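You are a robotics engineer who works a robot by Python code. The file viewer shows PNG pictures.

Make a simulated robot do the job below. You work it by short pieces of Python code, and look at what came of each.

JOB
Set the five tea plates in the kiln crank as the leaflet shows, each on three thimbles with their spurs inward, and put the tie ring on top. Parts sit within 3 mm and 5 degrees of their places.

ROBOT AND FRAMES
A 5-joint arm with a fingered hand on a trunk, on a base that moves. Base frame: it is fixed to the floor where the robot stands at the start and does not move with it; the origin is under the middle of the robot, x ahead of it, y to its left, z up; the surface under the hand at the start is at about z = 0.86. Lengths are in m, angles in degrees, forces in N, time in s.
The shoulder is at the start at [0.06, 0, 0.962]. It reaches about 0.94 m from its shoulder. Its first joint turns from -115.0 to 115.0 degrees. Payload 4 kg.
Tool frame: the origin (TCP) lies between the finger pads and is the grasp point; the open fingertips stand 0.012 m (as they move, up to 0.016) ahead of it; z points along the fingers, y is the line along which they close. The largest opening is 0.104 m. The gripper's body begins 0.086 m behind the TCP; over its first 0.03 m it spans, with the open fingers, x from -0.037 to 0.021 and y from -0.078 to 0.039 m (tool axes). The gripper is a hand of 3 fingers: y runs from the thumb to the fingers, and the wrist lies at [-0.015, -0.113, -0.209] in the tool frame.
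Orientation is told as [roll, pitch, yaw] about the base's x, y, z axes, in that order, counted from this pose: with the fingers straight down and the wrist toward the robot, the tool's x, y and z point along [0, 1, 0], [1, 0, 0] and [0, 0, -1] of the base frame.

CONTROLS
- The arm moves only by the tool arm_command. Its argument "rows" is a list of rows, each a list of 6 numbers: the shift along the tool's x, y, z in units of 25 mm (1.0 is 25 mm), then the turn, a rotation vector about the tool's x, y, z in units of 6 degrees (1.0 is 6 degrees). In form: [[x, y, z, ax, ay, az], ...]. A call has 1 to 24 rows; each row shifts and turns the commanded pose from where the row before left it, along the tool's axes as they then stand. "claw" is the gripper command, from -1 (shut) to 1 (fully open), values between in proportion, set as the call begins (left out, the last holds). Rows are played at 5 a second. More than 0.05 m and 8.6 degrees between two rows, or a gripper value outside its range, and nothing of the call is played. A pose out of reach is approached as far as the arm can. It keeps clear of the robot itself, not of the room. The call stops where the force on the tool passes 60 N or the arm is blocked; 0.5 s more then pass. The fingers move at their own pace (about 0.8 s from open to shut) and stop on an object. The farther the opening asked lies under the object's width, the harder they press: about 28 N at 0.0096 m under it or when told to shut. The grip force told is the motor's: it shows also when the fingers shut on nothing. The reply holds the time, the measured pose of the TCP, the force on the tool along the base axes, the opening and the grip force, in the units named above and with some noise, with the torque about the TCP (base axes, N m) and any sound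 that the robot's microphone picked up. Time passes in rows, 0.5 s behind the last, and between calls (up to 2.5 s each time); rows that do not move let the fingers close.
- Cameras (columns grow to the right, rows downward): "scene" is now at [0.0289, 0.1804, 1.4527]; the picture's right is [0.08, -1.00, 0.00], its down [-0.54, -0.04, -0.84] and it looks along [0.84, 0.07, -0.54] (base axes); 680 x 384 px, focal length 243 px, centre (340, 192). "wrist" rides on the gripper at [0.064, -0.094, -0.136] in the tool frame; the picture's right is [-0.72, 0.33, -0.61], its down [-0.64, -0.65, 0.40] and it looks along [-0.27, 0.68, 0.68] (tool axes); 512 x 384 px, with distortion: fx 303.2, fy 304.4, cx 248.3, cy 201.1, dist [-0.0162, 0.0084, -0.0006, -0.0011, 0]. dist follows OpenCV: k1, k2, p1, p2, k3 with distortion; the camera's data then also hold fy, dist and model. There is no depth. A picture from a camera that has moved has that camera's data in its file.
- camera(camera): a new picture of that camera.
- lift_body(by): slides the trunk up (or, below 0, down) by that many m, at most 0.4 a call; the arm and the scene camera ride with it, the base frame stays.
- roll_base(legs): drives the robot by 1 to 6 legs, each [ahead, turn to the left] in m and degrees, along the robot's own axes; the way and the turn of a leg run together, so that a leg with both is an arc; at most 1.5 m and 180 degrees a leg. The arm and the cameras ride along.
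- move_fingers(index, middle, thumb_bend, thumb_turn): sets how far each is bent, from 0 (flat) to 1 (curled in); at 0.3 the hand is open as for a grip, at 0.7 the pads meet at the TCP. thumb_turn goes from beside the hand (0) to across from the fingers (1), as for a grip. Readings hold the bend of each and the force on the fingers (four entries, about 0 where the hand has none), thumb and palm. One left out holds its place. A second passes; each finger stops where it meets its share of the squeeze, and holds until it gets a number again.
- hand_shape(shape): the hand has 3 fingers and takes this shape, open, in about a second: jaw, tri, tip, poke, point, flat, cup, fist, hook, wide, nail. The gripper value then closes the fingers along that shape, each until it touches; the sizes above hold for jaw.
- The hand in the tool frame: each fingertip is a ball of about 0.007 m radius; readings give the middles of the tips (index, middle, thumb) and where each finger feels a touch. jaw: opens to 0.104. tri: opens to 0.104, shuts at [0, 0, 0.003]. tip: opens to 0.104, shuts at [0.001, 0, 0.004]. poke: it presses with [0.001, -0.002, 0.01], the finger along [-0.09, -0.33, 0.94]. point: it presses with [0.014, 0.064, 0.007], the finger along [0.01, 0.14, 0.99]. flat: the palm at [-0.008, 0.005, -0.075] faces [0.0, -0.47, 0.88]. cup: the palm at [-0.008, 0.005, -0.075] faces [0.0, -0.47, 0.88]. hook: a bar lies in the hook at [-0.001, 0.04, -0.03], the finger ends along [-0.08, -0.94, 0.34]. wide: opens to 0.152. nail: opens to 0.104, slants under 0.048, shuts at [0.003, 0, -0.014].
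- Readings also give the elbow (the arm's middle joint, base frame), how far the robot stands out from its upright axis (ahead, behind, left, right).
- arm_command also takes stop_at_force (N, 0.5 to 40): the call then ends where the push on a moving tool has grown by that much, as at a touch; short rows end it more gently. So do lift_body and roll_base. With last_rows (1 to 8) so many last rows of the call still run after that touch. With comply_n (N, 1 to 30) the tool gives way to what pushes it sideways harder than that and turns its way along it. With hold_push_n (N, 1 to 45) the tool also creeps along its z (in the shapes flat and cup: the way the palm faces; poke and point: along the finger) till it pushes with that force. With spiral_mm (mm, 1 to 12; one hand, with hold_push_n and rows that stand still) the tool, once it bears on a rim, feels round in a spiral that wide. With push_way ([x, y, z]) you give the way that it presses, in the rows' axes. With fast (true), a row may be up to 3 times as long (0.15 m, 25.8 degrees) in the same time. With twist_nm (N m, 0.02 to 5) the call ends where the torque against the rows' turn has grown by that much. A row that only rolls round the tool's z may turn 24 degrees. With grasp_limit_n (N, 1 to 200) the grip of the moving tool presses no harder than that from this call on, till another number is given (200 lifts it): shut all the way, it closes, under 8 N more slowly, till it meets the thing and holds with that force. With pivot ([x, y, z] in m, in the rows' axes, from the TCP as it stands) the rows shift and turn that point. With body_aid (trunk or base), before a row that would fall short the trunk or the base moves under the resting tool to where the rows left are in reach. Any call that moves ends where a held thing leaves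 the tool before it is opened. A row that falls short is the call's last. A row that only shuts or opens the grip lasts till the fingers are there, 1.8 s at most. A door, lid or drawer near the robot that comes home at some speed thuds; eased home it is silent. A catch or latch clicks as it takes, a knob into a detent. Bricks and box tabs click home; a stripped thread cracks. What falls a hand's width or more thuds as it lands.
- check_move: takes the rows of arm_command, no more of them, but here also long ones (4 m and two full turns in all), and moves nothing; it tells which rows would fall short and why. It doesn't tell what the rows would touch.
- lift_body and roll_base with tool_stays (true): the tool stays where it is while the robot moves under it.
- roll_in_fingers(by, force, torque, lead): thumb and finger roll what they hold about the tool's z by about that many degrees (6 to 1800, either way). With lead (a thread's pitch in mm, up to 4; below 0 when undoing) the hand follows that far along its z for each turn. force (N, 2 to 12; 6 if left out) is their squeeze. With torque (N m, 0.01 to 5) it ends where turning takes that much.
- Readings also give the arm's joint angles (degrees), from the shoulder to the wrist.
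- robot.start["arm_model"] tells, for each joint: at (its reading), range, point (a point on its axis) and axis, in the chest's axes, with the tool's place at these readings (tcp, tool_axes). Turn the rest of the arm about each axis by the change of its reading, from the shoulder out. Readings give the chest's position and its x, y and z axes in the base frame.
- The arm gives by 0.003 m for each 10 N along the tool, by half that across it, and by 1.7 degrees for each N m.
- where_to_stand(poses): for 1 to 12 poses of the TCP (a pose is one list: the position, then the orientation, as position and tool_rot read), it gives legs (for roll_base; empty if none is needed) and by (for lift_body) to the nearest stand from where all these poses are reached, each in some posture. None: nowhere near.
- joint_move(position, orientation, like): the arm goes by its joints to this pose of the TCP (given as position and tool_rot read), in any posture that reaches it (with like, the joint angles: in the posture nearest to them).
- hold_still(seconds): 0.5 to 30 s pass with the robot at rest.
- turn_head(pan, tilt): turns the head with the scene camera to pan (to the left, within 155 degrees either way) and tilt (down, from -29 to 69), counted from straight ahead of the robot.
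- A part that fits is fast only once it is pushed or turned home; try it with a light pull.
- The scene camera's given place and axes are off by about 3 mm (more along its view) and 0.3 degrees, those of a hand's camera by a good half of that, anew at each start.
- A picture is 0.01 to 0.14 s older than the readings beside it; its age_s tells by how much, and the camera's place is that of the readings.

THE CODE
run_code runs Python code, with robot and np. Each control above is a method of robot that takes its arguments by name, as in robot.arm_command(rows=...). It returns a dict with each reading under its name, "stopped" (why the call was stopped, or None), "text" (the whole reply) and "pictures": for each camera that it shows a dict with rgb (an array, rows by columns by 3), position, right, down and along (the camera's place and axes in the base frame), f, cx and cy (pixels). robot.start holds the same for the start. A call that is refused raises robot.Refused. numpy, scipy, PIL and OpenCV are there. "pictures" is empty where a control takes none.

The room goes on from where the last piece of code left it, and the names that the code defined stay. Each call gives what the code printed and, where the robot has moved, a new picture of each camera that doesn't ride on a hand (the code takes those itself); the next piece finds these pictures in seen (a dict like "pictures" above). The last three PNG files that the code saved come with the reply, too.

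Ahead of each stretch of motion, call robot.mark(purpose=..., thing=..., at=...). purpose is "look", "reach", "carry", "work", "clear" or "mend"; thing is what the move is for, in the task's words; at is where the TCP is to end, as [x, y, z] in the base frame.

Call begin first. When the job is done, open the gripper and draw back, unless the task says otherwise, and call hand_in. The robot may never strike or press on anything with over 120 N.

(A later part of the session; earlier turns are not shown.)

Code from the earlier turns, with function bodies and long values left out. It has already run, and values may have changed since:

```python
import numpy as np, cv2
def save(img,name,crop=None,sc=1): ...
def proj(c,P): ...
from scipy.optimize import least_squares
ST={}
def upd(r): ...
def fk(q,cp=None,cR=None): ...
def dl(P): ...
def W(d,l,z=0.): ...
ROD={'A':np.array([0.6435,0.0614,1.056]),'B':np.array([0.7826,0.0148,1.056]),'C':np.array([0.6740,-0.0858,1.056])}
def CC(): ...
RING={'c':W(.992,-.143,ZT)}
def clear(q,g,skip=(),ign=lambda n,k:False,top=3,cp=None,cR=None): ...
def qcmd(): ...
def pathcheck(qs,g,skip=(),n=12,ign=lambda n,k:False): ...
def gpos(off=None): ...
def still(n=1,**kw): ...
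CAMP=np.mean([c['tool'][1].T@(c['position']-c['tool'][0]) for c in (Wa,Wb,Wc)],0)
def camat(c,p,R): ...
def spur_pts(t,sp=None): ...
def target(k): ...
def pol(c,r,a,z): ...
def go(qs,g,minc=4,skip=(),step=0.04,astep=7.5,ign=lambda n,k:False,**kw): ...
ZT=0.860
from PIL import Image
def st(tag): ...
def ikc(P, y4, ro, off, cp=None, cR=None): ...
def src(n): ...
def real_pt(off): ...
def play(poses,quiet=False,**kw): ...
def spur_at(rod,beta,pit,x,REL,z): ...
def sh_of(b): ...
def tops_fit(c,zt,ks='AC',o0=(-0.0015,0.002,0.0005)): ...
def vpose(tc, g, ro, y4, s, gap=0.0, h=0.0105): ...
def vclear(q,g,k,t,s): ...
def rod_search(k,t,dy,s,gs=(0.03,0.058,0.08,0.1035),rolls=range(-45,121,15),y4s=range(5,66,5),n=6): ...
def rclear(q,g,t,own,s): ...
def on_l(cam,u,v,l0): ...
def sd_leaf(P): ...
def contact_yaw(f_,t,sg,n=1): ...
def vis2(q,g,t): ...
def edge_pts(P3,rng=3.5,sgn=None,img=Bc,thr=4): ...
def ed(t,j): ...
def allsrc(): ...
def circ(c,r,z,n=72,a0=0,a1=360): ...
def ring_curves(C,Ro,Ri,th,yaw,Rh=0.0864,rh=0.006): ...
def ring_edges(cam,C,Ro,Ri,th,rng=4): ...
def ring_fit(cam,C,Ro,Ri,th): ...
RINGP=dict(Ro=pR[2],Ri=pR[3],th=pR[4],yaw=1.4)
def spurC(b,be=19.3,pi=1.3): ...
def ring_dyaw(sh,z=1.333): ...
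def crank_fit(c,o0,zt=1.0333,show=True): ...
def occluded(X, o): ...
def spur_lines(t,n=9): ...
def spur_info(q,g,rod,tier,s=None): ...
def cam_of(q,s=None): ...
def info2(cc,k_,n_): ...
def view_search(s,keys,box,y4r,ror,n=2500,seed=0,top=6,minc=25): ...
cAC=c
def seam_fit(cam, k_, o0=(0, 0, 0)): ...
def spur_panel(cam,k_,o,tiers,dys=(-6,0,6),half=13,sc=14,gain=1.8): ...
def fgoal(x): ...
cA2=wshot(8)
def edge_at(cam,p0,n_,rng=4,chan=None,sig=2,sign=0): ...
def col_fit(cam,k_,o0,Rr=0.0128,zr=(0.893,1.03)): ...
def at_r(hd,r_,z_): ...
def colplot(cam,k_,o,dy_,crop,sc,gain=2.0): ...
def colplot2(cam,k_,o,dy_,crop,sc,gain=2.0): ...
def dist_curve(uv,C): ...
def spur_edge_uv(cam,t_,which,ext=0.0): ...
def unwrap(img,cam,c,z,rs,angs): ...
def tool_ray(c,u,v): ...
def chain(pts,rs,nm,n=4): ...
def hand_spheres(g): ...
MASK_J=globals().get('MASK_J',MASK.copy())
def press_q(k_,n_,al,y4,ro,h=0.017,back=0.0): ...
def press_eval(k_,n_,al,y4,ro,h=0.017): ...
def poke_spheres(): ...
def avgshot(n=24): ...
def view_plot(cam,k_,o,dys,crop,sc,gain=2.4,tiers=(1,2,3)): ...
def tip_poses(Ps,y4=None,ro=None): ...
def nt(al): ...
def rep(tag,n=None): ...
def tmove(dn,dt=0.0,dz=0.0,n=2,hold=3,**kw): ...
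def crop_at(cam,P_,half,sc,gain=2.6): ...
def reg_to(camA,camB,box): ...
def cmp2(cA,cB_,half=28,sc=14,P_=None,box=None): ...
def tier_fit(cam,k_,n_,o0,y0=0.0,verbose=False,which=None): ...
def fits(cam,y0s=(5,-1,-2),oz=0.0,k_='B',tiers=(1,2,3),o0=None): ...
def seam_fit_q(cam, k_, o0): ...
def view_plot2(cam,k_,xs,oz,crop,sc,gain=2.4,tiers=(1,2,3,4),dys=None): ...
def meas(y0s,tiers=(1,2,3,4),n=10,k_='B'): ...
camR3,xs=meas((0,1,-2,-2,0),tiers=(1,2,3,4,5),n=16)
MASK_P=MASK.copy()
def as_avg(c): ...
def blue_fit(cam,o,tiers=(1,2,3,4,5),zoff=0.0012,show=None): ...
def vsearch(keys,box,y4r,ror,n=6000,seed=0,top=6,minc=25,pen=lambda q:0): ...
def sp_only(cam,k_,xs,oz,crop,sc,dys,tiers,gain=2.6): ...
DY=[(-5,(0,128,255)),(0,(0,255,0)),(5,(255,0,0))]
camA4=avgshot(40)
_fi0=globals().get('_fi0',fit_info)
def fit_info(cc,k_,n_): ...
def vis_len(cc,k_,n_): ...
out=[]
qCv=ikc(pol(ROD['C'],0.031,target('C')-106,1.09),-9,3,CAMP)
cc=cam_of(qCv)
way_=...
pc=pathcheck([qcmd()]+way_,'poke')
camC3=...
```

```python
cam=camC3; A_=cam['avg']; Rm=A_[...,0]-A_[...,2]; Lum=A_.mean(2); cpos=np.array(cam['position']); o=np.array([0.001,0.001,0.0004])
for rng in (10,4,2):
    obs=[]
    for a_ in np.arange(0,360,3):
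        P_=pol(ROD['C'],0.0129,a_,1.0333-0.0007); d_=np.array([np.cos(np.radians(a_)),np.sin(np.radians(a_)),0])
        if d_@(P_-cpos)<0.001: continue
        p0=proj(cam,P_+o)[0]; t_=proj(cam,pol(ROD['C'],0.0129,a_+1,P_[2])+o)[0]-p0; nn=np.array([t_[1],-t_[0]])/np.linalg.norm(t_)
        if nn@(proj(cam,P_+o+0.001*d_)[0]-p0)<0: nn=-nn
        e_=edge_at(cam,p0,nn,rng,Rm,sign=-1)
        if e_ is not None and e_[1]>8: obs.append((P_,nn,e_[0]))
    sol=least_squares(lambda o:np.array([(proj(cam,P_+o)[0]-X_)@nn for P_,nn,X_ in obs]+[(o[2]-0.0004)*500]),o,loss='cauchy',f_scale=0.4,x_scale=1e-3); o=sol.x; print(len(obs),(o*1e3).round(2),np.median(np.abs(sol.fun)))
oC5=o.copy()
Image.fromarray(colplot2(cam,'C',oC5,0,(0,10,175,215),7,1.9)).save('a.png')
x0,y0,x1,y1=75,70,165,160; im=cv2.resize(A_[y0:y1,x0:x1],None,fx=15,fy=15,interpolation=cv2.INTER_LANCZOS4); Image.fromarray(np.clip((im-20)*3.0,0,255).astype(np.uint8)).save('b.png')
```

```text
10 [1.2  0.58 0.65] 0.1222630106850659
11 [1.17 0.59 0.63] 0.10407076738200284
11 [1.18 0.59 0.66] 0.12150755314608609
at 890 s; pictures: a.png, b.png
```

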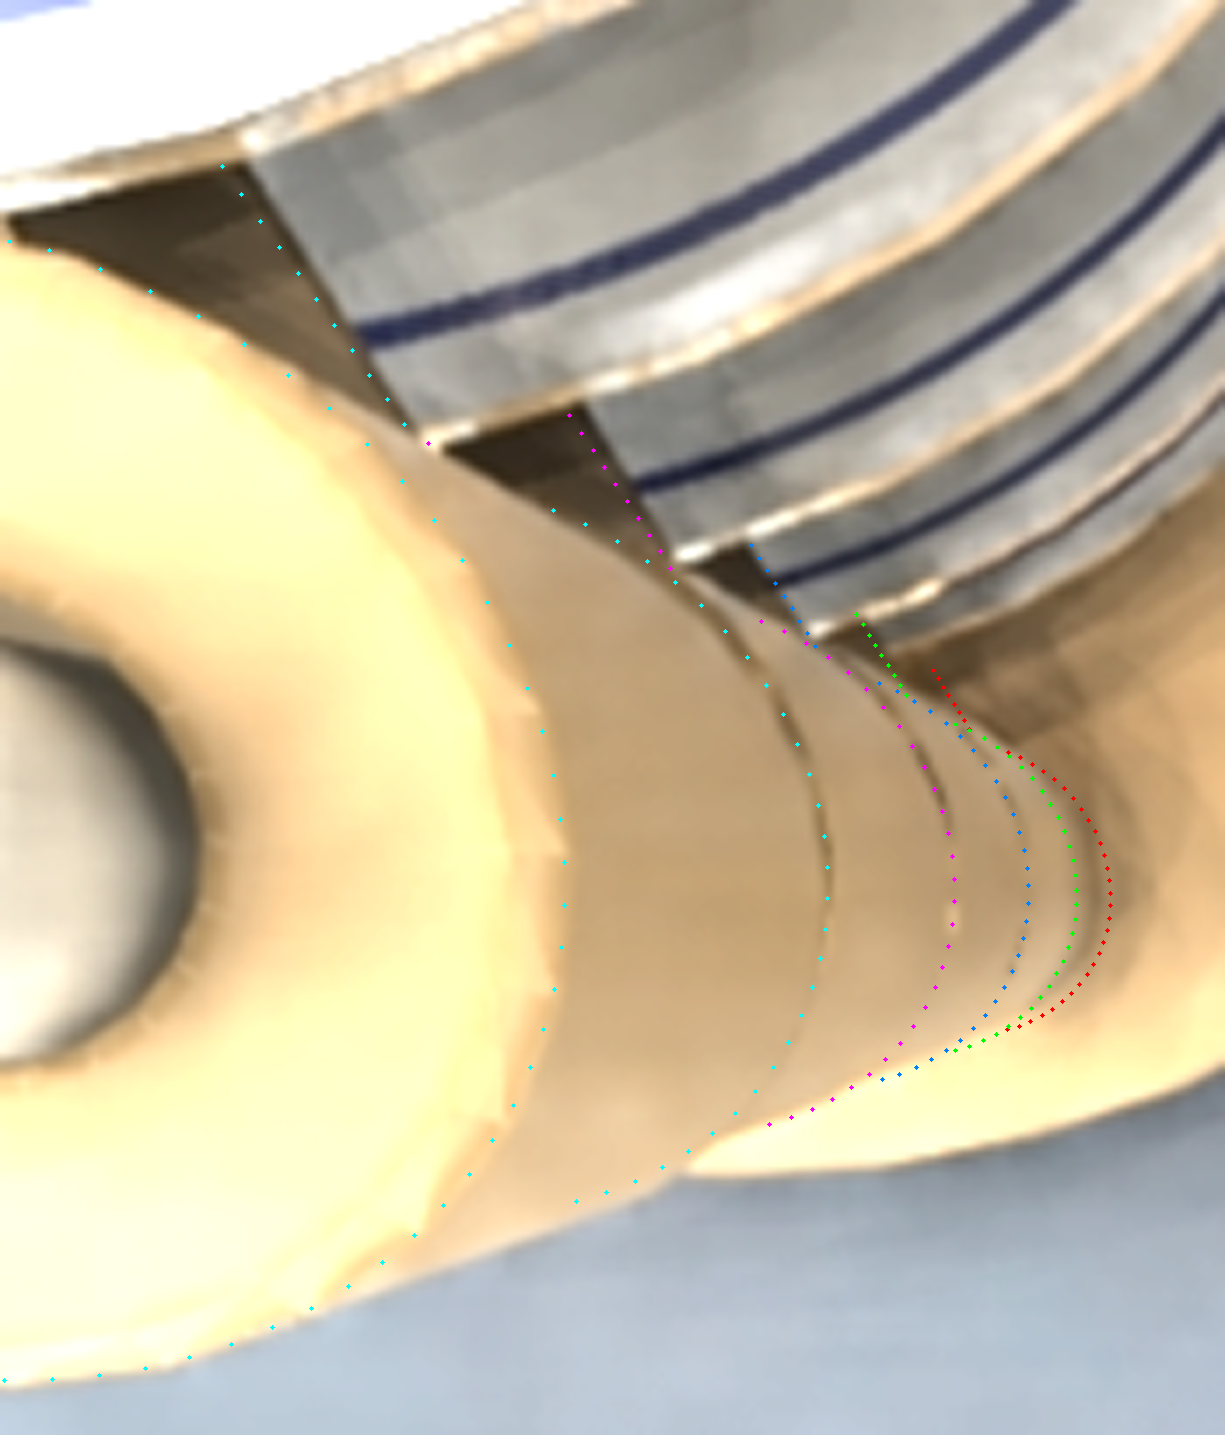

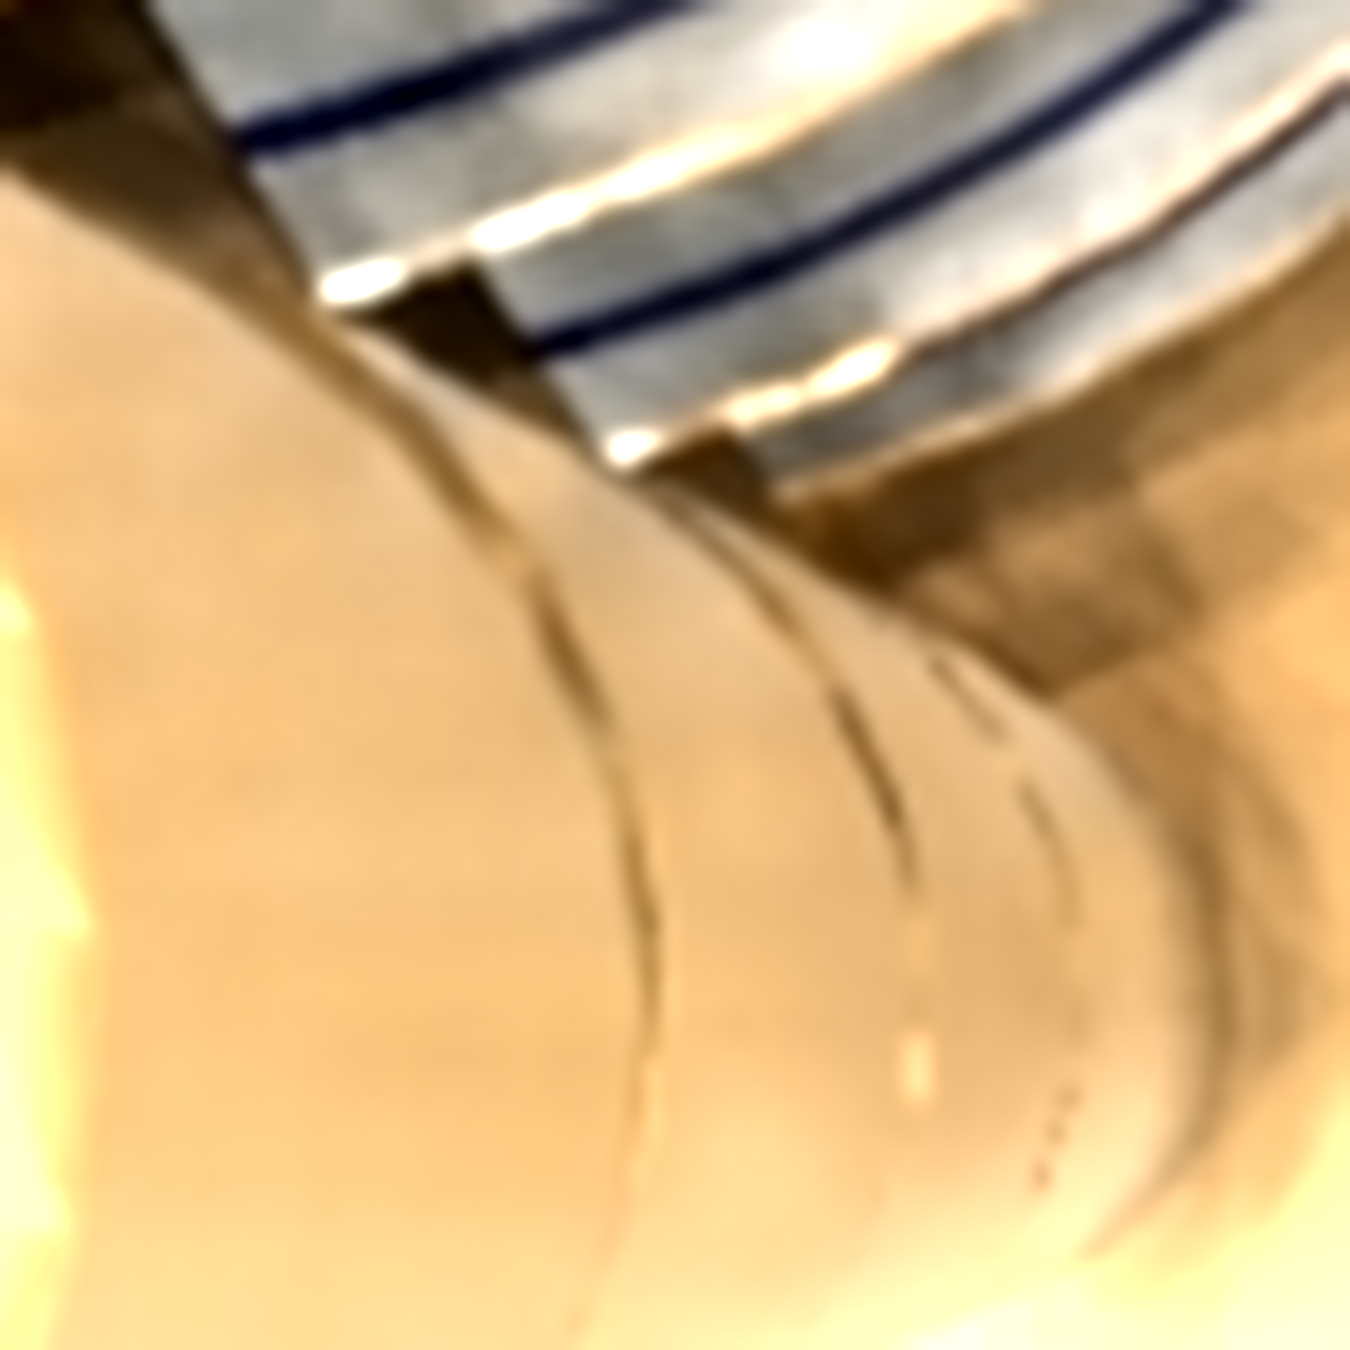

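```python
camC4=avgshot(60); x0,y0,x1,y1=116,92,152,122; sc=25
L1=cv2.resize(camC4['avg'][y0:y1,x0:x1].mean(2),None,fx=sc,fy=sc,interpolation=cv2.INTER_CUBIC); imA=np.repeat(np.clip((L1-32)*6,0,255).astype(np.uint8)[...,None],3,2).copy(); imB=imA.copy(); cpos=np.array(camC4['position'])
for n_ in (1,2):
  for dy_,col_ in DY:
    t_=np.r_[np.r_[ROD['C'][:2],0.8833+0.03*(n_-1)]+oC5,target('C')+dy_]; X=np.concatenate(spur_lines(t_,30)[:3]); X=X[~occluded(X-oC5,cpos-oC5)]
    for u,v in proj(camC4,X): cv2.circle(imB,(int((u-x0+.5)*sc),int((v-y0+.5)*sc)),2,col_,-1)
Image.fromarray(np.hstack([imA,imB])).save('a.png')
cam_=as_avg(cAC); u,v=proj(cam_,np.r_[ROD['C'][:2],0.91])[0]; print(u,v); crop=(int(u-45),int(v-35),int(u+45),int(v+55))
Image.fromarray(np.hstack([sp_only(cam_,'C',[np.array([0.0021,0.0012,0])]*2,-0.001,crop,10,d_,(1,2),2.2) for d_ in ([],DY)])).save('b.png')
```

```text
182.501025365491 338.9815961383848
at 890 s; pictures: a.png, b.png
```

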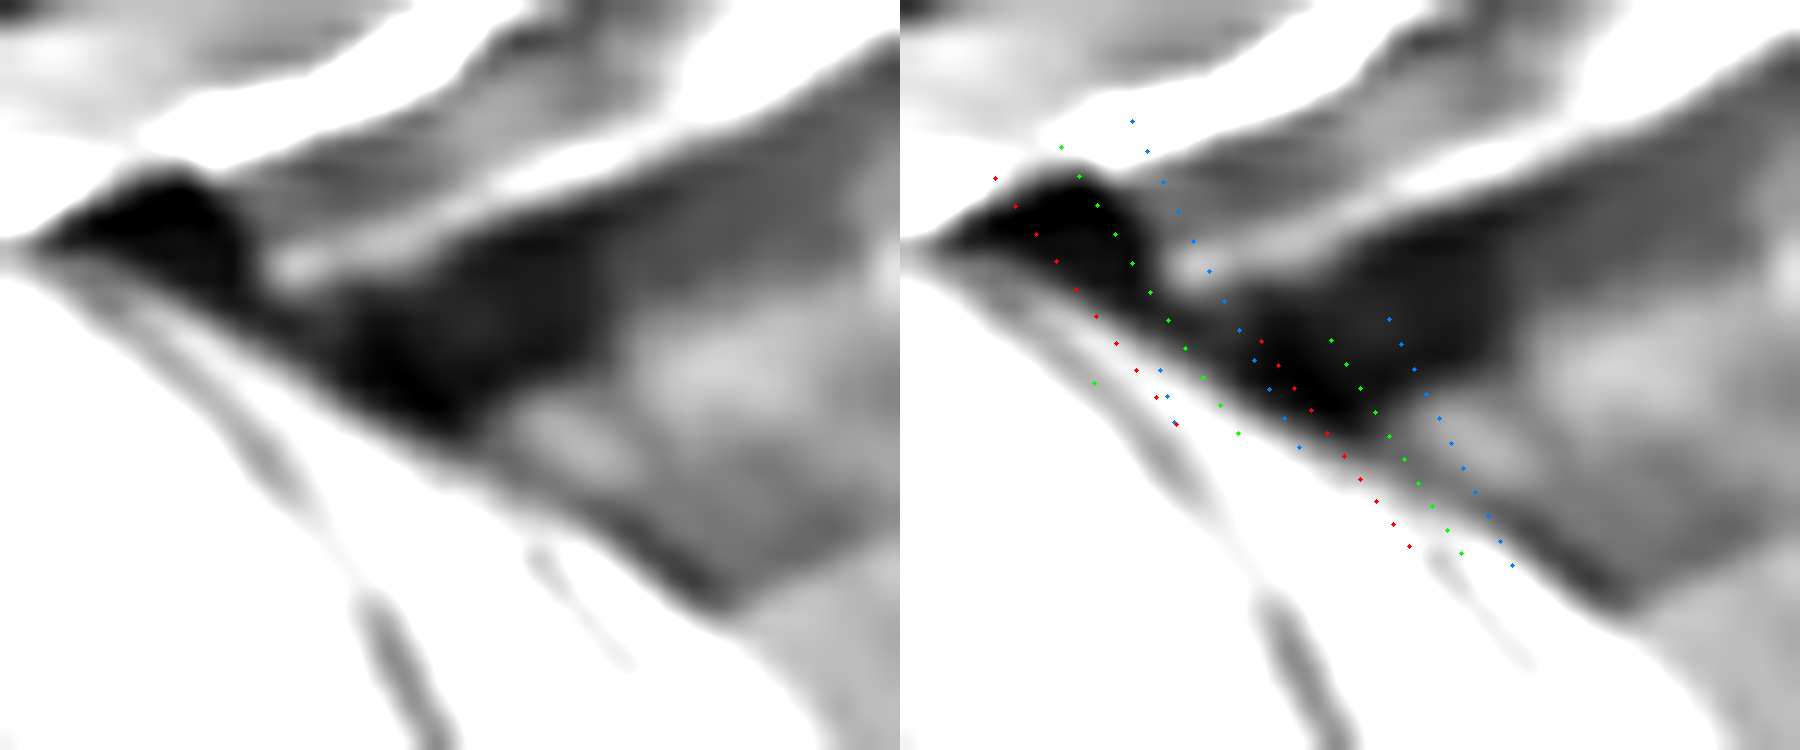

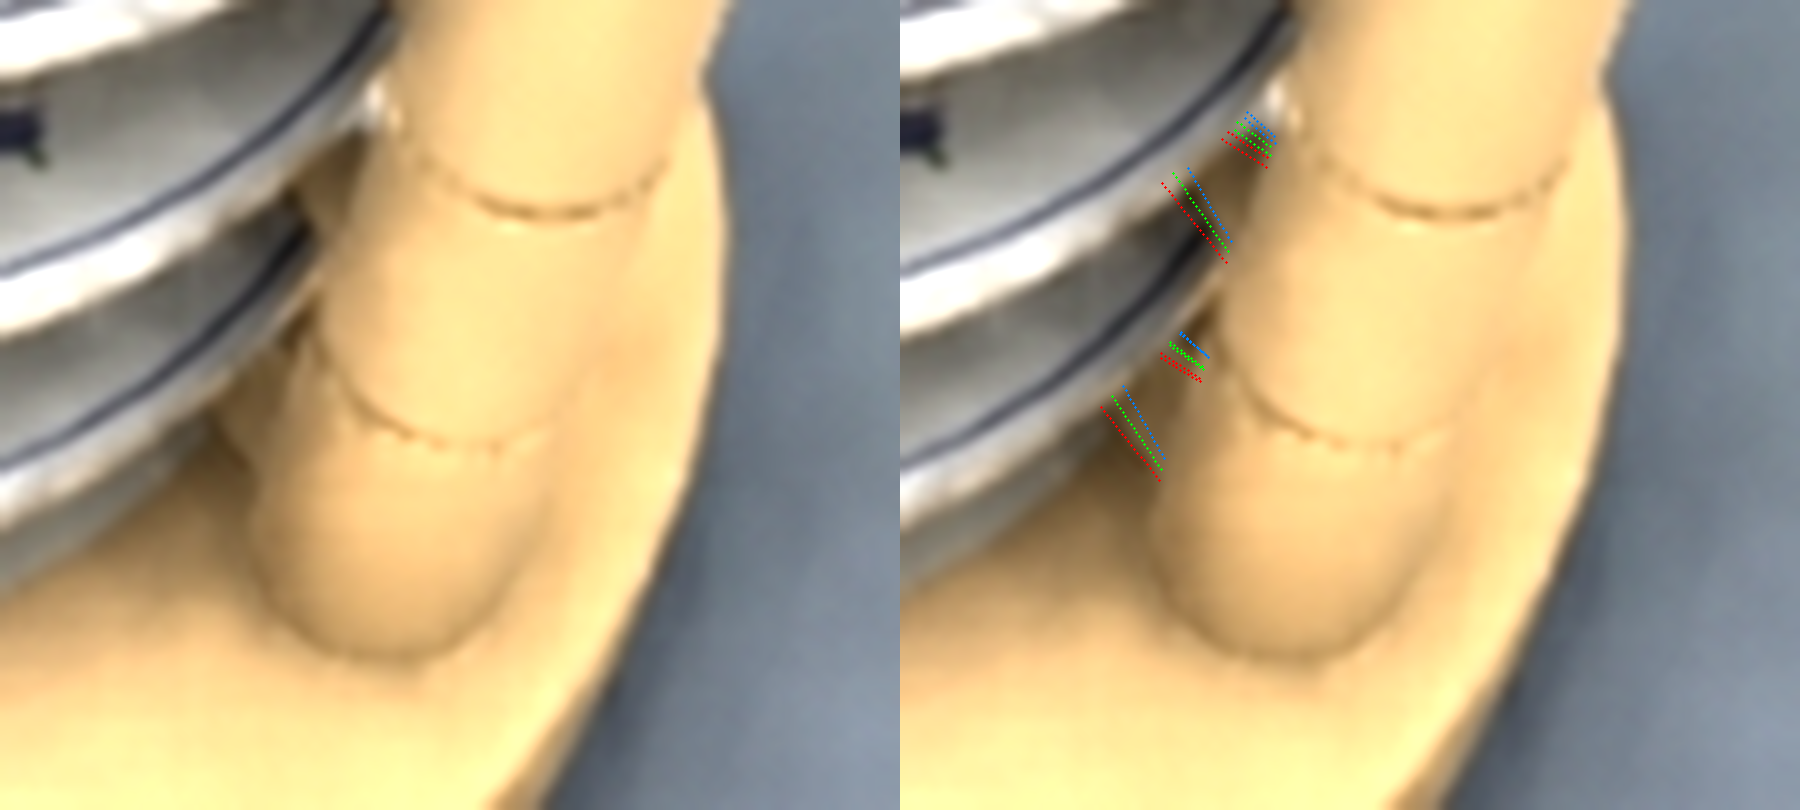

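```python
res,cur=blue_fit(camC4,oC5)
# joint estimate of each plate's offset from the three sides (radial component is what each view measures well)
views=[(camR3,np.array([0.0016+0.0004,0.0017+0.0001,-0.0011])),(camA4,np.array([-0.00115,-0.0003,-0.00085])),(camC4,oC5),(as_avg(cA2),np.array([-0.0018,-0.0007,0.0005])),(as_avg(cAC),np.array([0.0005,0.001,-0.0002]))]
for cam_,o_ in views[:1]+views[3:]:
    print('view',dl(np.array(cam_['position']))); MASK=MASK_J if cam_ is not camR3 else MASK_P; blue_fit(cam_,o_)
MASK=MASK_P
```

```text
plate 2 base xy [-1.3 -0.3] n 11 arc 255 285 res 0.03
  plate 3 base xy [ 0.2 -0.2] n 14 arc 255 294 res 0.06
  plate 4 base xy [ 1.7 -0.2] n 9 arc 255 279 res 0.17
view [ 0.851 -0.051  1.142]
  plate 1 base xy [0.2 2. ] n 30 arc 15 102 res 0.09
  plate 2 base xy [-1.4  0.3] n 30 arc 15 102 res 0.12
  plate 3 base xy [0.4 0.4] n 32 arc 15 108 res 0.11
  plate 4 base xy [1.1 0.7] n 30 arc 15 102 res 0.1
  plate 5 base xy [1.4 0.7] n 27 arc 0 84 res 0.11
view [ 0.42  -0.072  1.042]
  plate 1 base xy [0.1 0.9] n 10 arc 129 156 res 0.07
  plate 2 base xy [-1.8  0.6] n 10 arc 129 156 res 0.1
  plate 3 base xy [-1.5  0.1] n 11 arc 51 153 res 0.16
  plate 4 base xy [-8.4 -0.4] n 12 arc 45 150 res 1.23
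  plate 5 base xy [ 0.2 -6.3] n 10 arc 45 138 res 0.08
view [ 0.441 -0.174  1.152]
  plate 1 base xy [-0.4  1.2] n 47 arc 129 270 res 0.12
  plate 2 base xy [-2.4  0.3] n 47 arc 123 261 res 0.11
  plate 3 base xy [-0.9 -0. ] n 50 arc 120 279 res 0.12
  plate 4 base xy [-0.3  0.2] n 51 arc 117 267 res 0.12
  plate 5 base xy [-0.6 -0.2] n 103 arc 0 357 res 0.25
at 890 s; pictures: none, as the robot has not moved
```

```python
Cr=RING['c'][:2].copy()
qH=ikc(np.r_[Cr,0.905],37,0,np.zeros(3)); qG=ikc(np.r_[Cr,0.872],37,0,np.zeros(3)); print(qH.round(1),qG.round(1),clear(qG,0.10,skip=('ring','table'),top=4)); print(fk(qG)[1].round(3))
way_=[ikc(W(0.76,-0.315,0.945),8,2,np.zeros(3)),ikc(W(0.91,-0.245,0.95),26,1,np.zeros(3)),qH]
pc=pathcheck([qcmd()]+way_,'poke'); print(pc)
if pc[0][0]>18:
    robot.mark(purpose="reach",thing="tie ring",at=np.r_[Cr,0.872].round(3).tolist())
    go(way_,'poke',minc=18)
    r=upd(robot.hand_shape(shape='wide')); print(r['text'])
    cH=avgshot(8); print(cH['dev']); save(cH['rgb'],'a.png',sc=2)
```

```text
[-22.1  73.8  56.6  12.6   0. ] [-22.1  78.5  53.   11.5   0. ] [(62.5, 'rodB', 'fore'), (64.4, 'sp14', 'wrist'), (68.7, 'th14', 'wrist'), (78.0, 'sp10', 'cam')]
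[[-0.468  0.884 -0.   ]
 [ 0.884  0.468 -0.   ]
 [ 0.    -0.    -1.   ]]
[(22.3, 'ring', 'i0'), (32.3, 'rodC', 'cam'), (35.3, 'table', 'i0'), (41.9, 'sp12', 't1')]
clear [(22.3, 'ring', 'i0'), (32.3, 'rodC', 'cam'), (35.3, 'table', 'i0'), (41.9, 'sp12', 't1')]
t 892.7 p [1.0053, 0.0678, 0.9073] rot [0.0, 0.3, 27.9] F [0.0, 0.1, -0.1] gap 0.0 grip 0.0 stop None
t: 893.6
position: [1.004, 0.0683, 0.9058]
tool_rot: [0.0, 0.2, 27.8]
wrist_force: [-0.7, 0.8, -0.6]
ft_torque: [0.02, 0.0, -0.01]
finger_gap: 0.1451
grip_force: 0.1
shape: wide
bend: [0.17, 0.17, 0.0, 1.0]
finger forces: [0.1, 0.0, 0.0, 0.0, 0.0, 0.1]
fingertips: [[0.0045, 0.0791, -0.0123], [-0.0116, 0.0809, -0.0112], [-0.0011, -0.0791, -0.0097]]
joint angles: [-22.1, 73.9, 0.0, 56.2, 0.0, 13.1, 0.0]
elbow: [0.6529, -0.1343, 1.316]
trunk travel left (down, up): [-0.771, 0.219]
robot x, y, heading: [0.2919, -0.2954, 5.8]
stands out: [0.84, 0.286, 0.34, 0.326]
chest position: [0.2941, -0.2983, 1.257]
chest axes: [[0.995, 0.1001, -0.0001], [-0.1001, 0.995, -0.0002], [0.0, 0.0002, 1.0]]
head pan, tilt: [21.9, 39.9]
[ 1.0006579  -0.49817202  2.10988928]
at 894 s; pictures: scene, a.png
```

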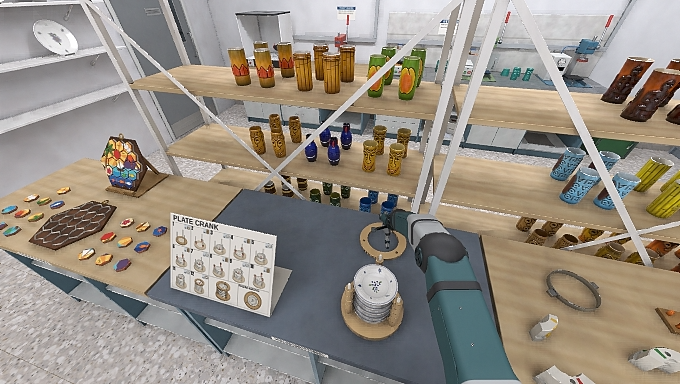

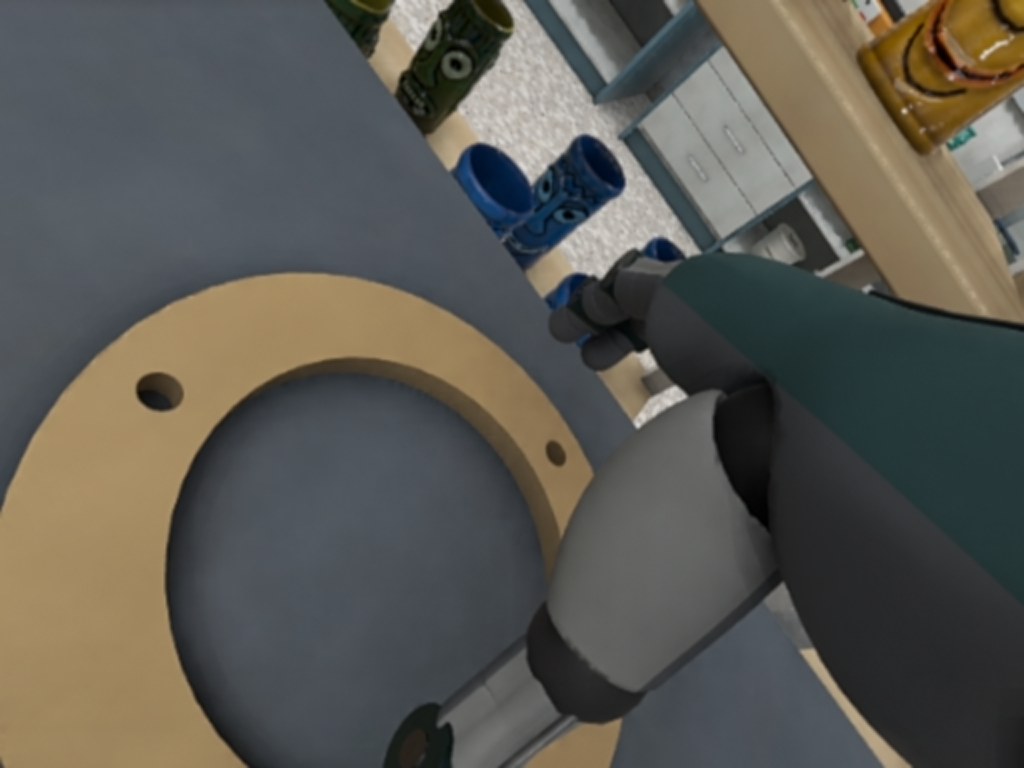

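```python
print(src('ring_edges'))
camH=dict(cH); camH.update(camat(cH,ST['p'],ST['R']))
pH=ring_fit(camH,Cr,RINGP['Ro'],RINGP['Ri'],RINGP['th'])
def hole_fit(cam,C,z,R0,a0,r0=0.0057):
    Lum=cam['avg'].mean(2); x=np.r_[pol(C,R0,a0,z)[:2],r0]
    for rng in (5,2):
        obs=[]
        for a_ in np.arange(0,360,10):
            P_=pol(x[:2],x[2],a_,z); p0=proj(cam,P_)[0]; tt=proj(cam,pol(x[:2],x[2],a_+3,z))[0]-p0; nn=np.array([tt[1],-tt[0]])/np.linalg.norm(tt)
            if nn@(p0-proj(cam,np.r_[x[:2],z])[0])<0: nn=-nn
            e_=edge_at(cam,p0,nn,rng,Lum,sign=1)
            if e_ is not None and e_[1]>6: obs.append((a_,nn,e_[0]))
        if len(obs)<10: return None
        sol=least_squares(lambda x:np.array([(proj(cam,pol(x[:2],x[2],a_,z))[0]-X_)@nn for a_,nn,X_ in obs]),x,loss='cauchy',f_scale=0.3,x_scale=1e-3); x=sol.x
    v_=x[:2]-C[:2]; print('hole R %.1f ang %.2f r %.2f n %d res %.2f'%(np.linalg.norm(v_)*1e3,np.degrees(np.arctan2(v_[1],v_[0])),x[2]*1e3,len(obs),np.median(np.abs(sol.fun)))); return x
for a0 in (1.4,121.4): hole_fit(camH,pH[:2],ZT+pH[4],0.0866,a0)
im=cv2.resize(camH['rgb'],None,fx=3,fy=3,interpolation=cv2.INTER_CUBIC)
for C_ in ring_curves(np.r_[pH[:2],ZT],pH[2],pH[3],pH[4],1.4,0.0866,0.0057):
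    for u,v in proj(camH,C_): cv2.circle(im,(int((u+.5)*3),int((v+.5)*3)),1,(255,0,0),-1)
Image.fromarray(im[350:,:1100]).save('a.png')
print([round(float(np.degrees(np.arctan2(*(ROD[k]-CC())[[1,0]]))),2) for k in 'ABC'],[round(float(np.hypot(*(ROD[k]-CC())[:2])),4) for k in 'ABC'])
```

```text
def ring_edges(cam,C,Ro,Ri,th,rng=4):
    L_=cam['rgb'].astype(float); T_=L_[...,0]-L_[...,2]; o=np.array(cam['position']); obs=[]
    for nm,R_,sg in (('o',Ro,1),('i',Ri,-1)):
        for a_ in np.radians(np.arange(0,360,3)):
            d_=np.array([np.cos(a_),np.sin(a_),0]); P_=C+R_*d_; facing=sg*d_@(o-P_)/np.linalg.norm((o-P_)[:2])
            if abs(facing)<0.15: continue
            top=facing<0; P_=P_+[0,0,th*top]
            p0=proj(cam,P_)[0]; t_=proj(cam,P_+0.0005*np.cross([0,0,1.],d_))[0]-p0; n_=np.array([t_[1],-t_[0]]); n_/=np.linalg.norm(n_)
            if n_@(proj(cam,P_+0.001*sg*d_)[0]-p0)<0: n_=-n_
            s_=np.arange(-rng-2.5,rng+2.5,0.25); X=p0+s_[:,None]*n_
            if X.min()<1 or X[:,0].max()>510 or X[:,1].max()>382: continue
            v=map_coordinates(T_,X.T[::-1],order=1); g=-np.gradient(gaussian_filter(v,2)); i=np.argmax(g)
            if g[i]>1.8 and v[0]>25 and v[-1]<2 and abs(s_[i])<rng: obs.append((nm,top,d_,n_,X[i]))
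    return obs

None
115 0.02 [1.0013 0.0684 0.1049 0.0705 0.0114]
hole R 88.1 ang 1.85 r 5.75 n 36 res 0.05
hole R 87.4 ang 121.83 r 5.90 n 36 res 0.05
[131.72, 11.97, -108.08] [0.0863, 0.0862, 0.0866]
at 894 s; pictures: a.png
```

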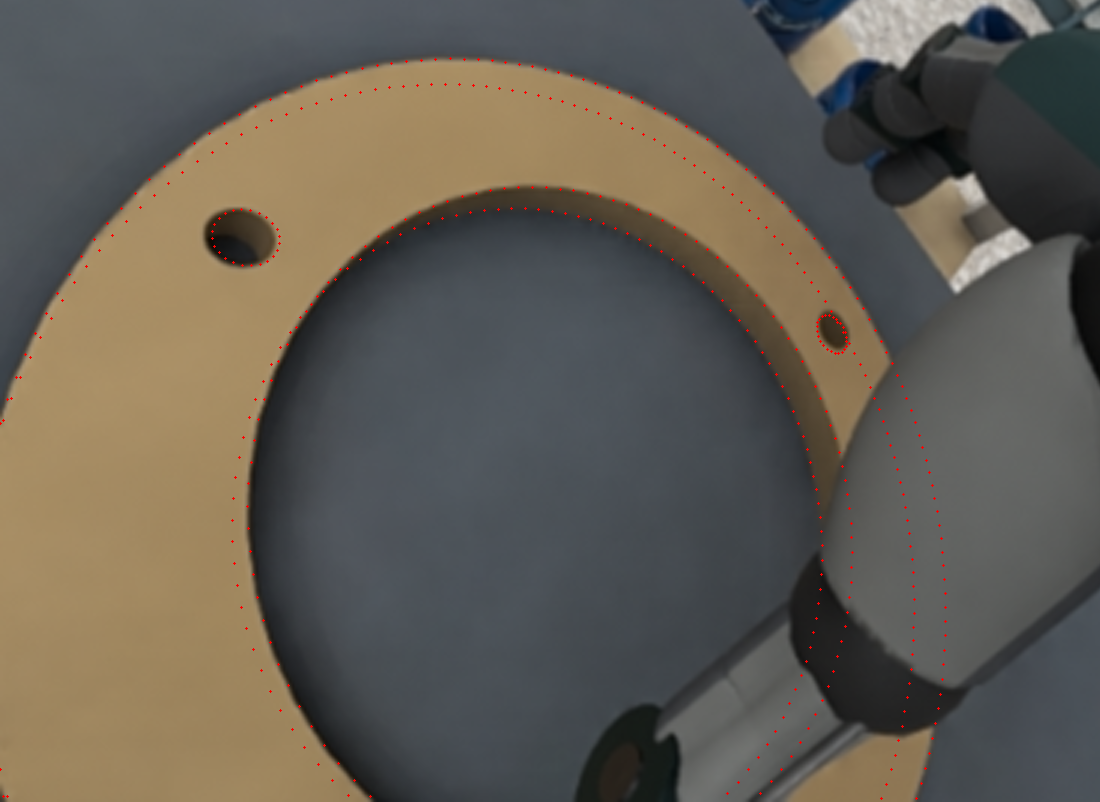

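```python
Cr=np.array([1.0012,0.0684]); OFR=np.array([-0.002,0,0])
def ring_pose(P_,ro=0.0,y4=37.0,off=None): return fk(ikc(np.array(P_,float),y4,ro,OFR if off is None else off))
print(((ST['p']-ST['cmd'][0])*1e3).round(1))
ps=[ring_pose(np.r_[Cr,z_]) for z_ in (0.903,0.897,0.889,0.881,0.8765)]
r=play(ps,claw=0.37,stop_at_force=4); st('in'); print(r['bend'],((ST['p']-ST['cmd'][0])*1e3).round(1))
cI=avgshot(6); camI=dict(cI); camI.update(camat(cI,ST['p'],ST['R'])); pI=ring_fit(camI,Cr,RINGP['Ro'],RINGP['Ri'],RINGP['th']); print(ST['R'].T@(np.r_[pI[:2],ZT]-ST['p'])*1e3); save(cI['rgb'],'a.png',sc=2)
```

```text
[-0.4 -0.4  0.8]
t 895.4 p [1.0011, 0.0713, 0.8782] rot [0.0, 0.4, 28.2] F [-0.1, -0.3, -0.5] gap 0.1002 grip 0.1 stop None
in t 895.4 p [1.0011, 0.0713, 0.8782] F [-0.1, -0.3, -0.5] Fm None gap 0.1002 ff [0.0, 0.1] 0.0 tips [[6.0, 57.3, 3.4], [-10.1, 59.2, 4.5], [0.3, -61.0, 0.4]] rel [None, None, None] None
[0.31, 0.3, 0.15, 0.98] [0.8 1.1 1.7]
80 0.19 [1.0032 0.0682 0.1059 0.071  0.0107]
[-3.7201927   0.48509825 18.19705685]
at 895 s; pictures: scene, a.png
```

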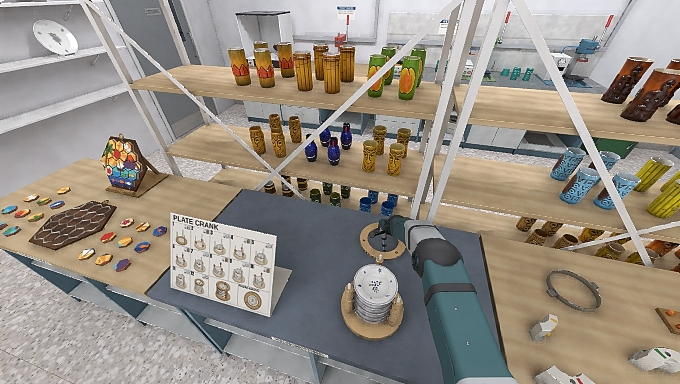

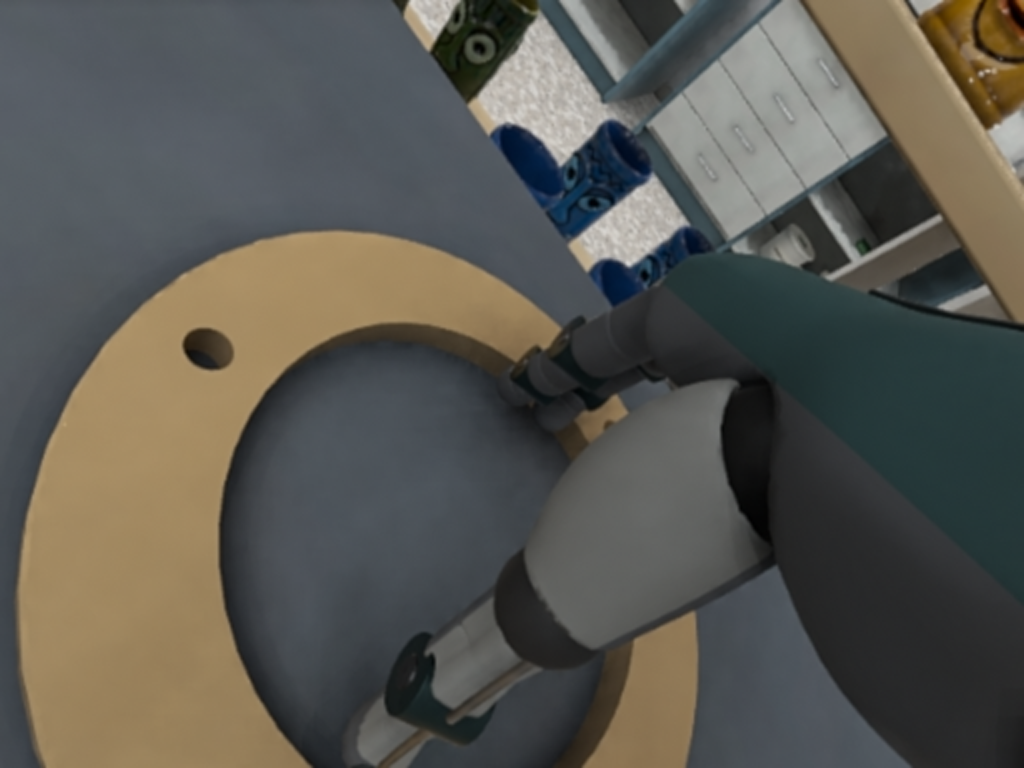

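```python
Y4R=38.3; Pn=gpos(OFR)+ST['R'][:,0]*(-0.0012)
zs=[0.8745,0.872,0.870,0.8688,0.8676,0.8664,0.8652,0.864,0.863]
ps=[ring_pose(np.r_[Pn[:2],z_],y4=Y4R) for z_ in zs]
r=play(ps,claw=0.44,stop_at_force=1.8); st('down'); print(r['bend'],((ST['p']-ST['cmd'][0])*1e3).round(1),[real_pt(np.array(t_))[2].round(4) for t_ in r['fingertips']])
```

```text
t 896.6 p [1.0001, 0.0702, 0.8742] rot [-0.1, -1.1, 28.3] F [0.2, -0.7, -0.1] gap 0.1071 grip 0.0 stop stopped in row 3: the force on the tool changed by as much as was asked; the commanded pose now lies on the row's line, as far along as the tool got
down t 896.6 p [1.0001, 0.0702, 0.8742] F [0.2, -0.7, -0.1] Fm None gap 0.1071 ff [0.0, 1.0] 0.1 tips [[6.6, 59.4, 3.6], [-10.3, 60.7, 2.6], [-0.1, -62.2, 0.8]] rel [None, [-5.0, 7.6, 1.4], None] stopped in row 3: the force on the tool changed by as much as was asked; the commanded pose now lies on the row's line, as far along as the tool got
[0.29, 0.29, 0.35, 0.98] [-0.8  1.1  0. ] [np.float64(0.8717), np.float64(0.8728), np.float64(0.8722)]
at 897 s; pictures: scene
```

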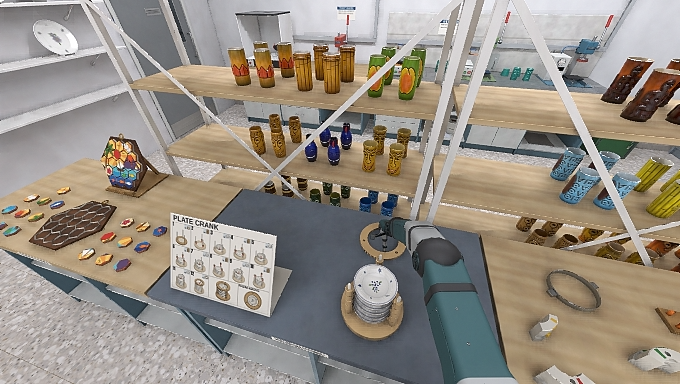

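```python
Pn=gpos(OFR)-ST['R'][:,1]*0.0018; z0=Pn[2]
zs=z0-np.array([0.0005,0.002,0.0035,0.0047,0.0059,0.007,0.008,0.009,0.010])
ps=[ring_pose(np.r_[Pn[:2],z_],y4=Y4R) for z_ in zs]
r=play(ps,stop_at_force=2.0); st('down'); print(r['bend'],((ST['p']-ST['cmd'][0])*1e3).round(1),[real_pt(np.array(t_))[2].round(4) for t_ in r['fingertips']])
cI=avgshot(8); save(np.clip(cI['avg']*1.7,0,255).astype(np.uint8),'a.png',crop=(150,120,370,384),sc=5)
```

```text
t 898.7 p [0.9987, 0.0703, 0.8689] rot [-0.1, -1.1, 28.3] F [1.2, 0.6, 0.8] gap 0.1091 grip 0.1 stop stopped in row 8: the force on the tool changed by as much as was asked; the commanded pose now lies on the row's line, as far along as the tool got
down t 898.7 p [0.9987, 0.0703, 0.8689] F [1.2, 0.6, 0.8] Fm None gap 0.1091 ff [0.0, 1.2] 2.4 tips [[5.5, 60.4, 2.2], [-10.8, 60.8, 2.4], [-0.2, -61.3, 0.0]] rel [None, [-1.4, 9.6, -3.4], [2.5, -7.8, -2.6]] stopped in row 8: the force on the tool changed by as much as was asked; the commanded pose now lies on the row's line, as far along as the tool got
[0.29, 0.29, 0.38, 0.97] [-0.6  2.1  0. ] [np.float64(0.8679), np.float64(0.8677), np.float64(0.8677)]
at 899 s; pictures: scene, a.png
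```

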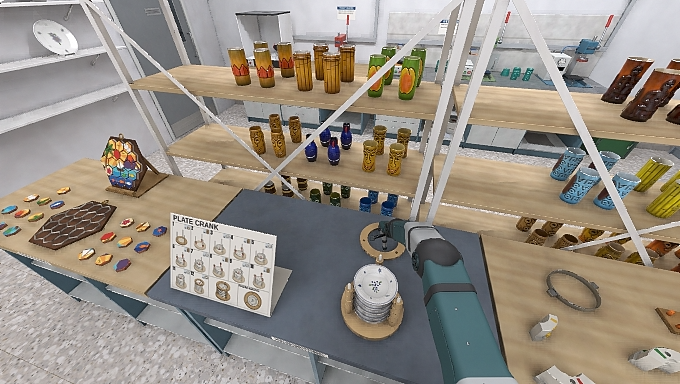

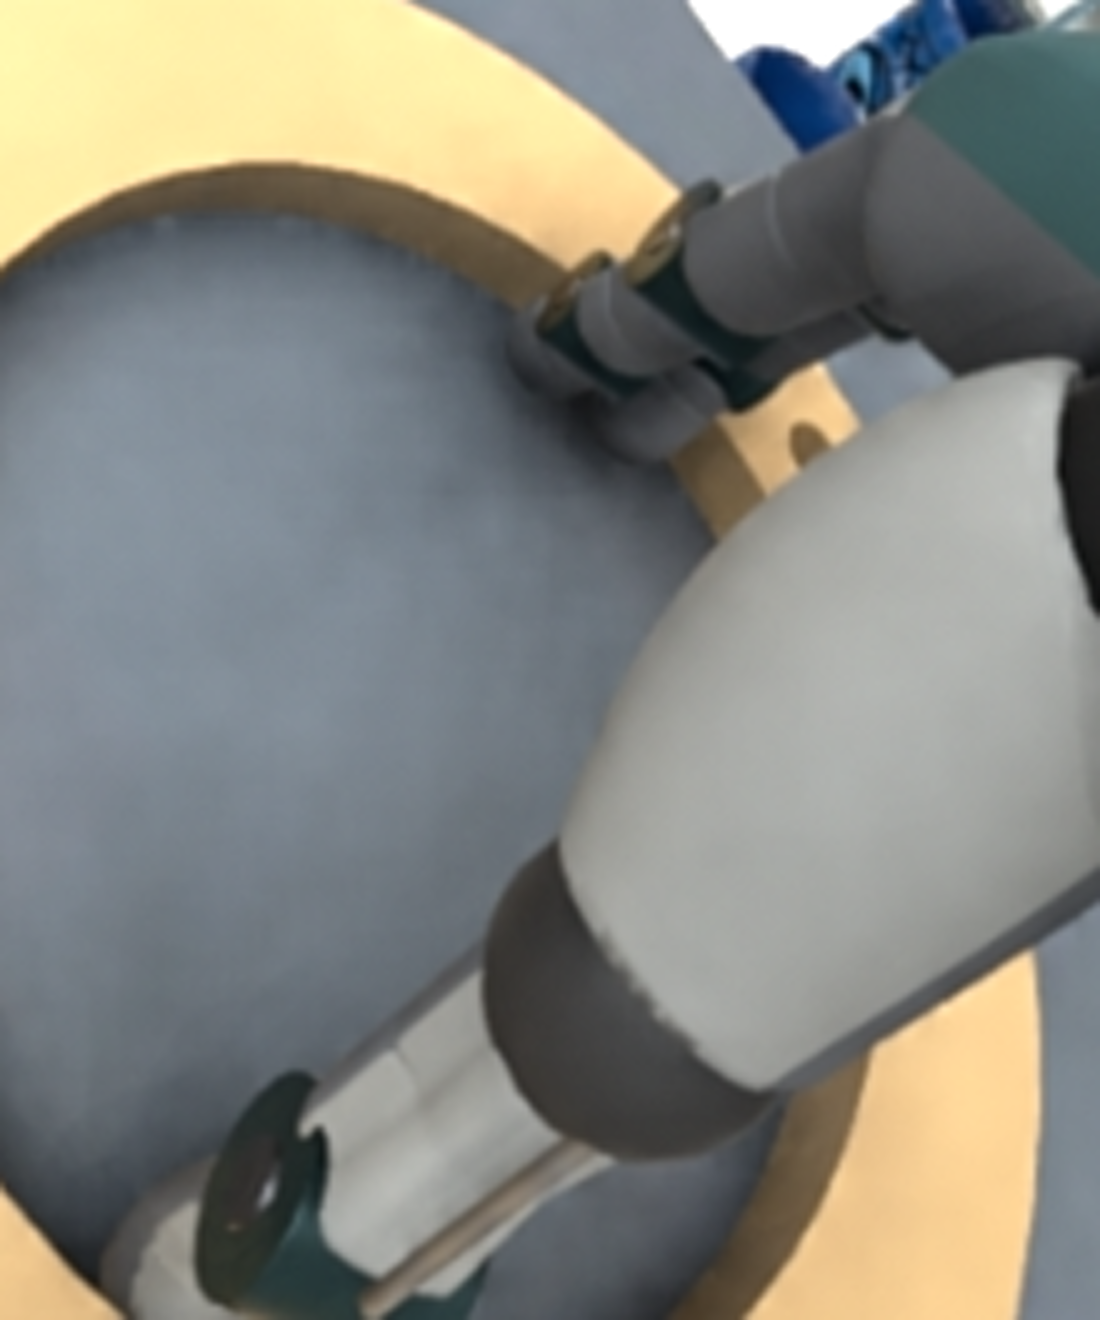

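```python
robot.mark(purpose="reach",thing="tie ring",at=ST['p'].round(3).tolist())
r=still(3,claw=0.55); st('spread'); print(r['bend'],r['grip_force'],r['ft_torque'],r['finger forces'])
```

```text
t 900.0 p [0.9986, 0.0669, 0.8689] rot [-0.2, -1.3, 28.3] F [0.0, 0.5, 0.4] gap 0.1248 grip 22.2 stop None
spread t 900.0 p [0.9986, 0.0669, 0.8689] F [0.0, 0.5, 0.4] Fm [0.57, 0.08, -0.45] gap 0.1248 ff [0.0, 0.6] 0.0 tips [[6.6, 59.0, 1.4], [-10.7, 61.8, -0.1], [-0.1, -60.6, -1.4]] rel [None, [-0.4, 8.2, -1.1], None] None
[0.32, 0.29, 0.38, 1.0] 22.2 [-0.01, -0.03, 0.01] [0.0, 0.6, 0.0, 0.0, 0.0, 0.0]
at 900 s; pictures: scene
```

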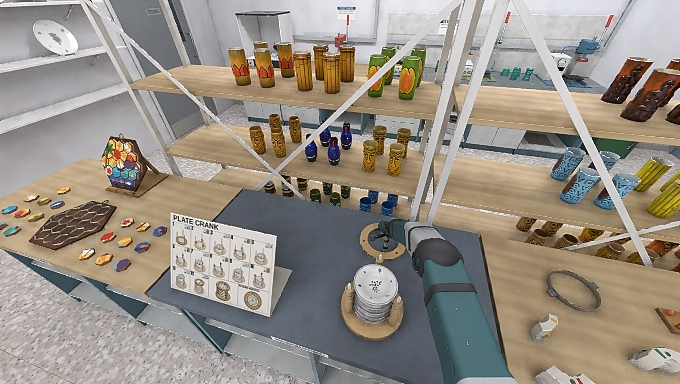

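```python
r=upd(robot.hold_still(seconds=0.5)); print(r['text'])
cI2=avgshot(8); camI=dict(cI2); camI.update(camat(cI2,ST['p'],ST['R'])); pI=ring_fit(camI,Cr,RINGP['Ro'],RINGP['Ri'],RINGP['th']); print(ST['R'].T@(np.r_[pI[:2],ZT]-ST['p'])*1e3)
Image.fromarray(np.hstack([cv2.resize(np.clip(c_['avg']*1.7,0,255).astype(np.uint8)[120:384,150:370],None,fx=4,fy=4,interpolation=cv2.INTER_CUBIC) for c_ in (cI,cI2)])).save('a.png')
```

```text
t: 900.6
position: [0.9991, 0.0701, 0.8702]
tool_rot: [-0.1, -1.1, 28.3]
wrist_force: [-0.1, 0.8, 0.0]
mean force: [-0.41, 0.03, 1.0]
ft_torque: [0.01, 0.03, 0.04]
finger_gap: 0.1224
grip_force: 0.1
shape: wide
bend: [0.27, 0.29, 0.37, 1.0]
finger forces: [0.4, 3.3, 0.0, 0.1, 4.4, 0.0]
fingertips: [[0.0057, 0.0636, 0.0001], [-0.0111, 0.0615, 0.0011], [-0.001, -0.0616, -0.0008]]
touch: [[0.0106, 0.0707, 0.0058], [-0.0124, 0.0701, -0.0009], [0.0027, -0.0707, 0.0011]]
joint angles: [-22.3, 77.6, 0.0, 55.9, 0.0, 8.2, -0.2]
elbow: [0.6534, -0.1324, 1.2911]
trunk travel left (down, up): [-0.771, 0.219]
robot x, y, heading: [0.2919, -0.2954, 5.8]
stands out: [0.818, 0.286, 0.336, 0.326]
chest position: [0.2941, -0.2983, 1.257]
chest axes: [[0.995, 0.1002, -0.0001], [-0.1002, 0.995, -0.0002], [0.0, 0.0002, 1.0]]
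head pan, tilt: [21.9, 39.9]
85 0.22 [1.002  0.0692 0.1058 0.071  0.0114]
[-2.13204432  1.91407137 10.24236885]
at 901 s; pictures: scene, a.png
```

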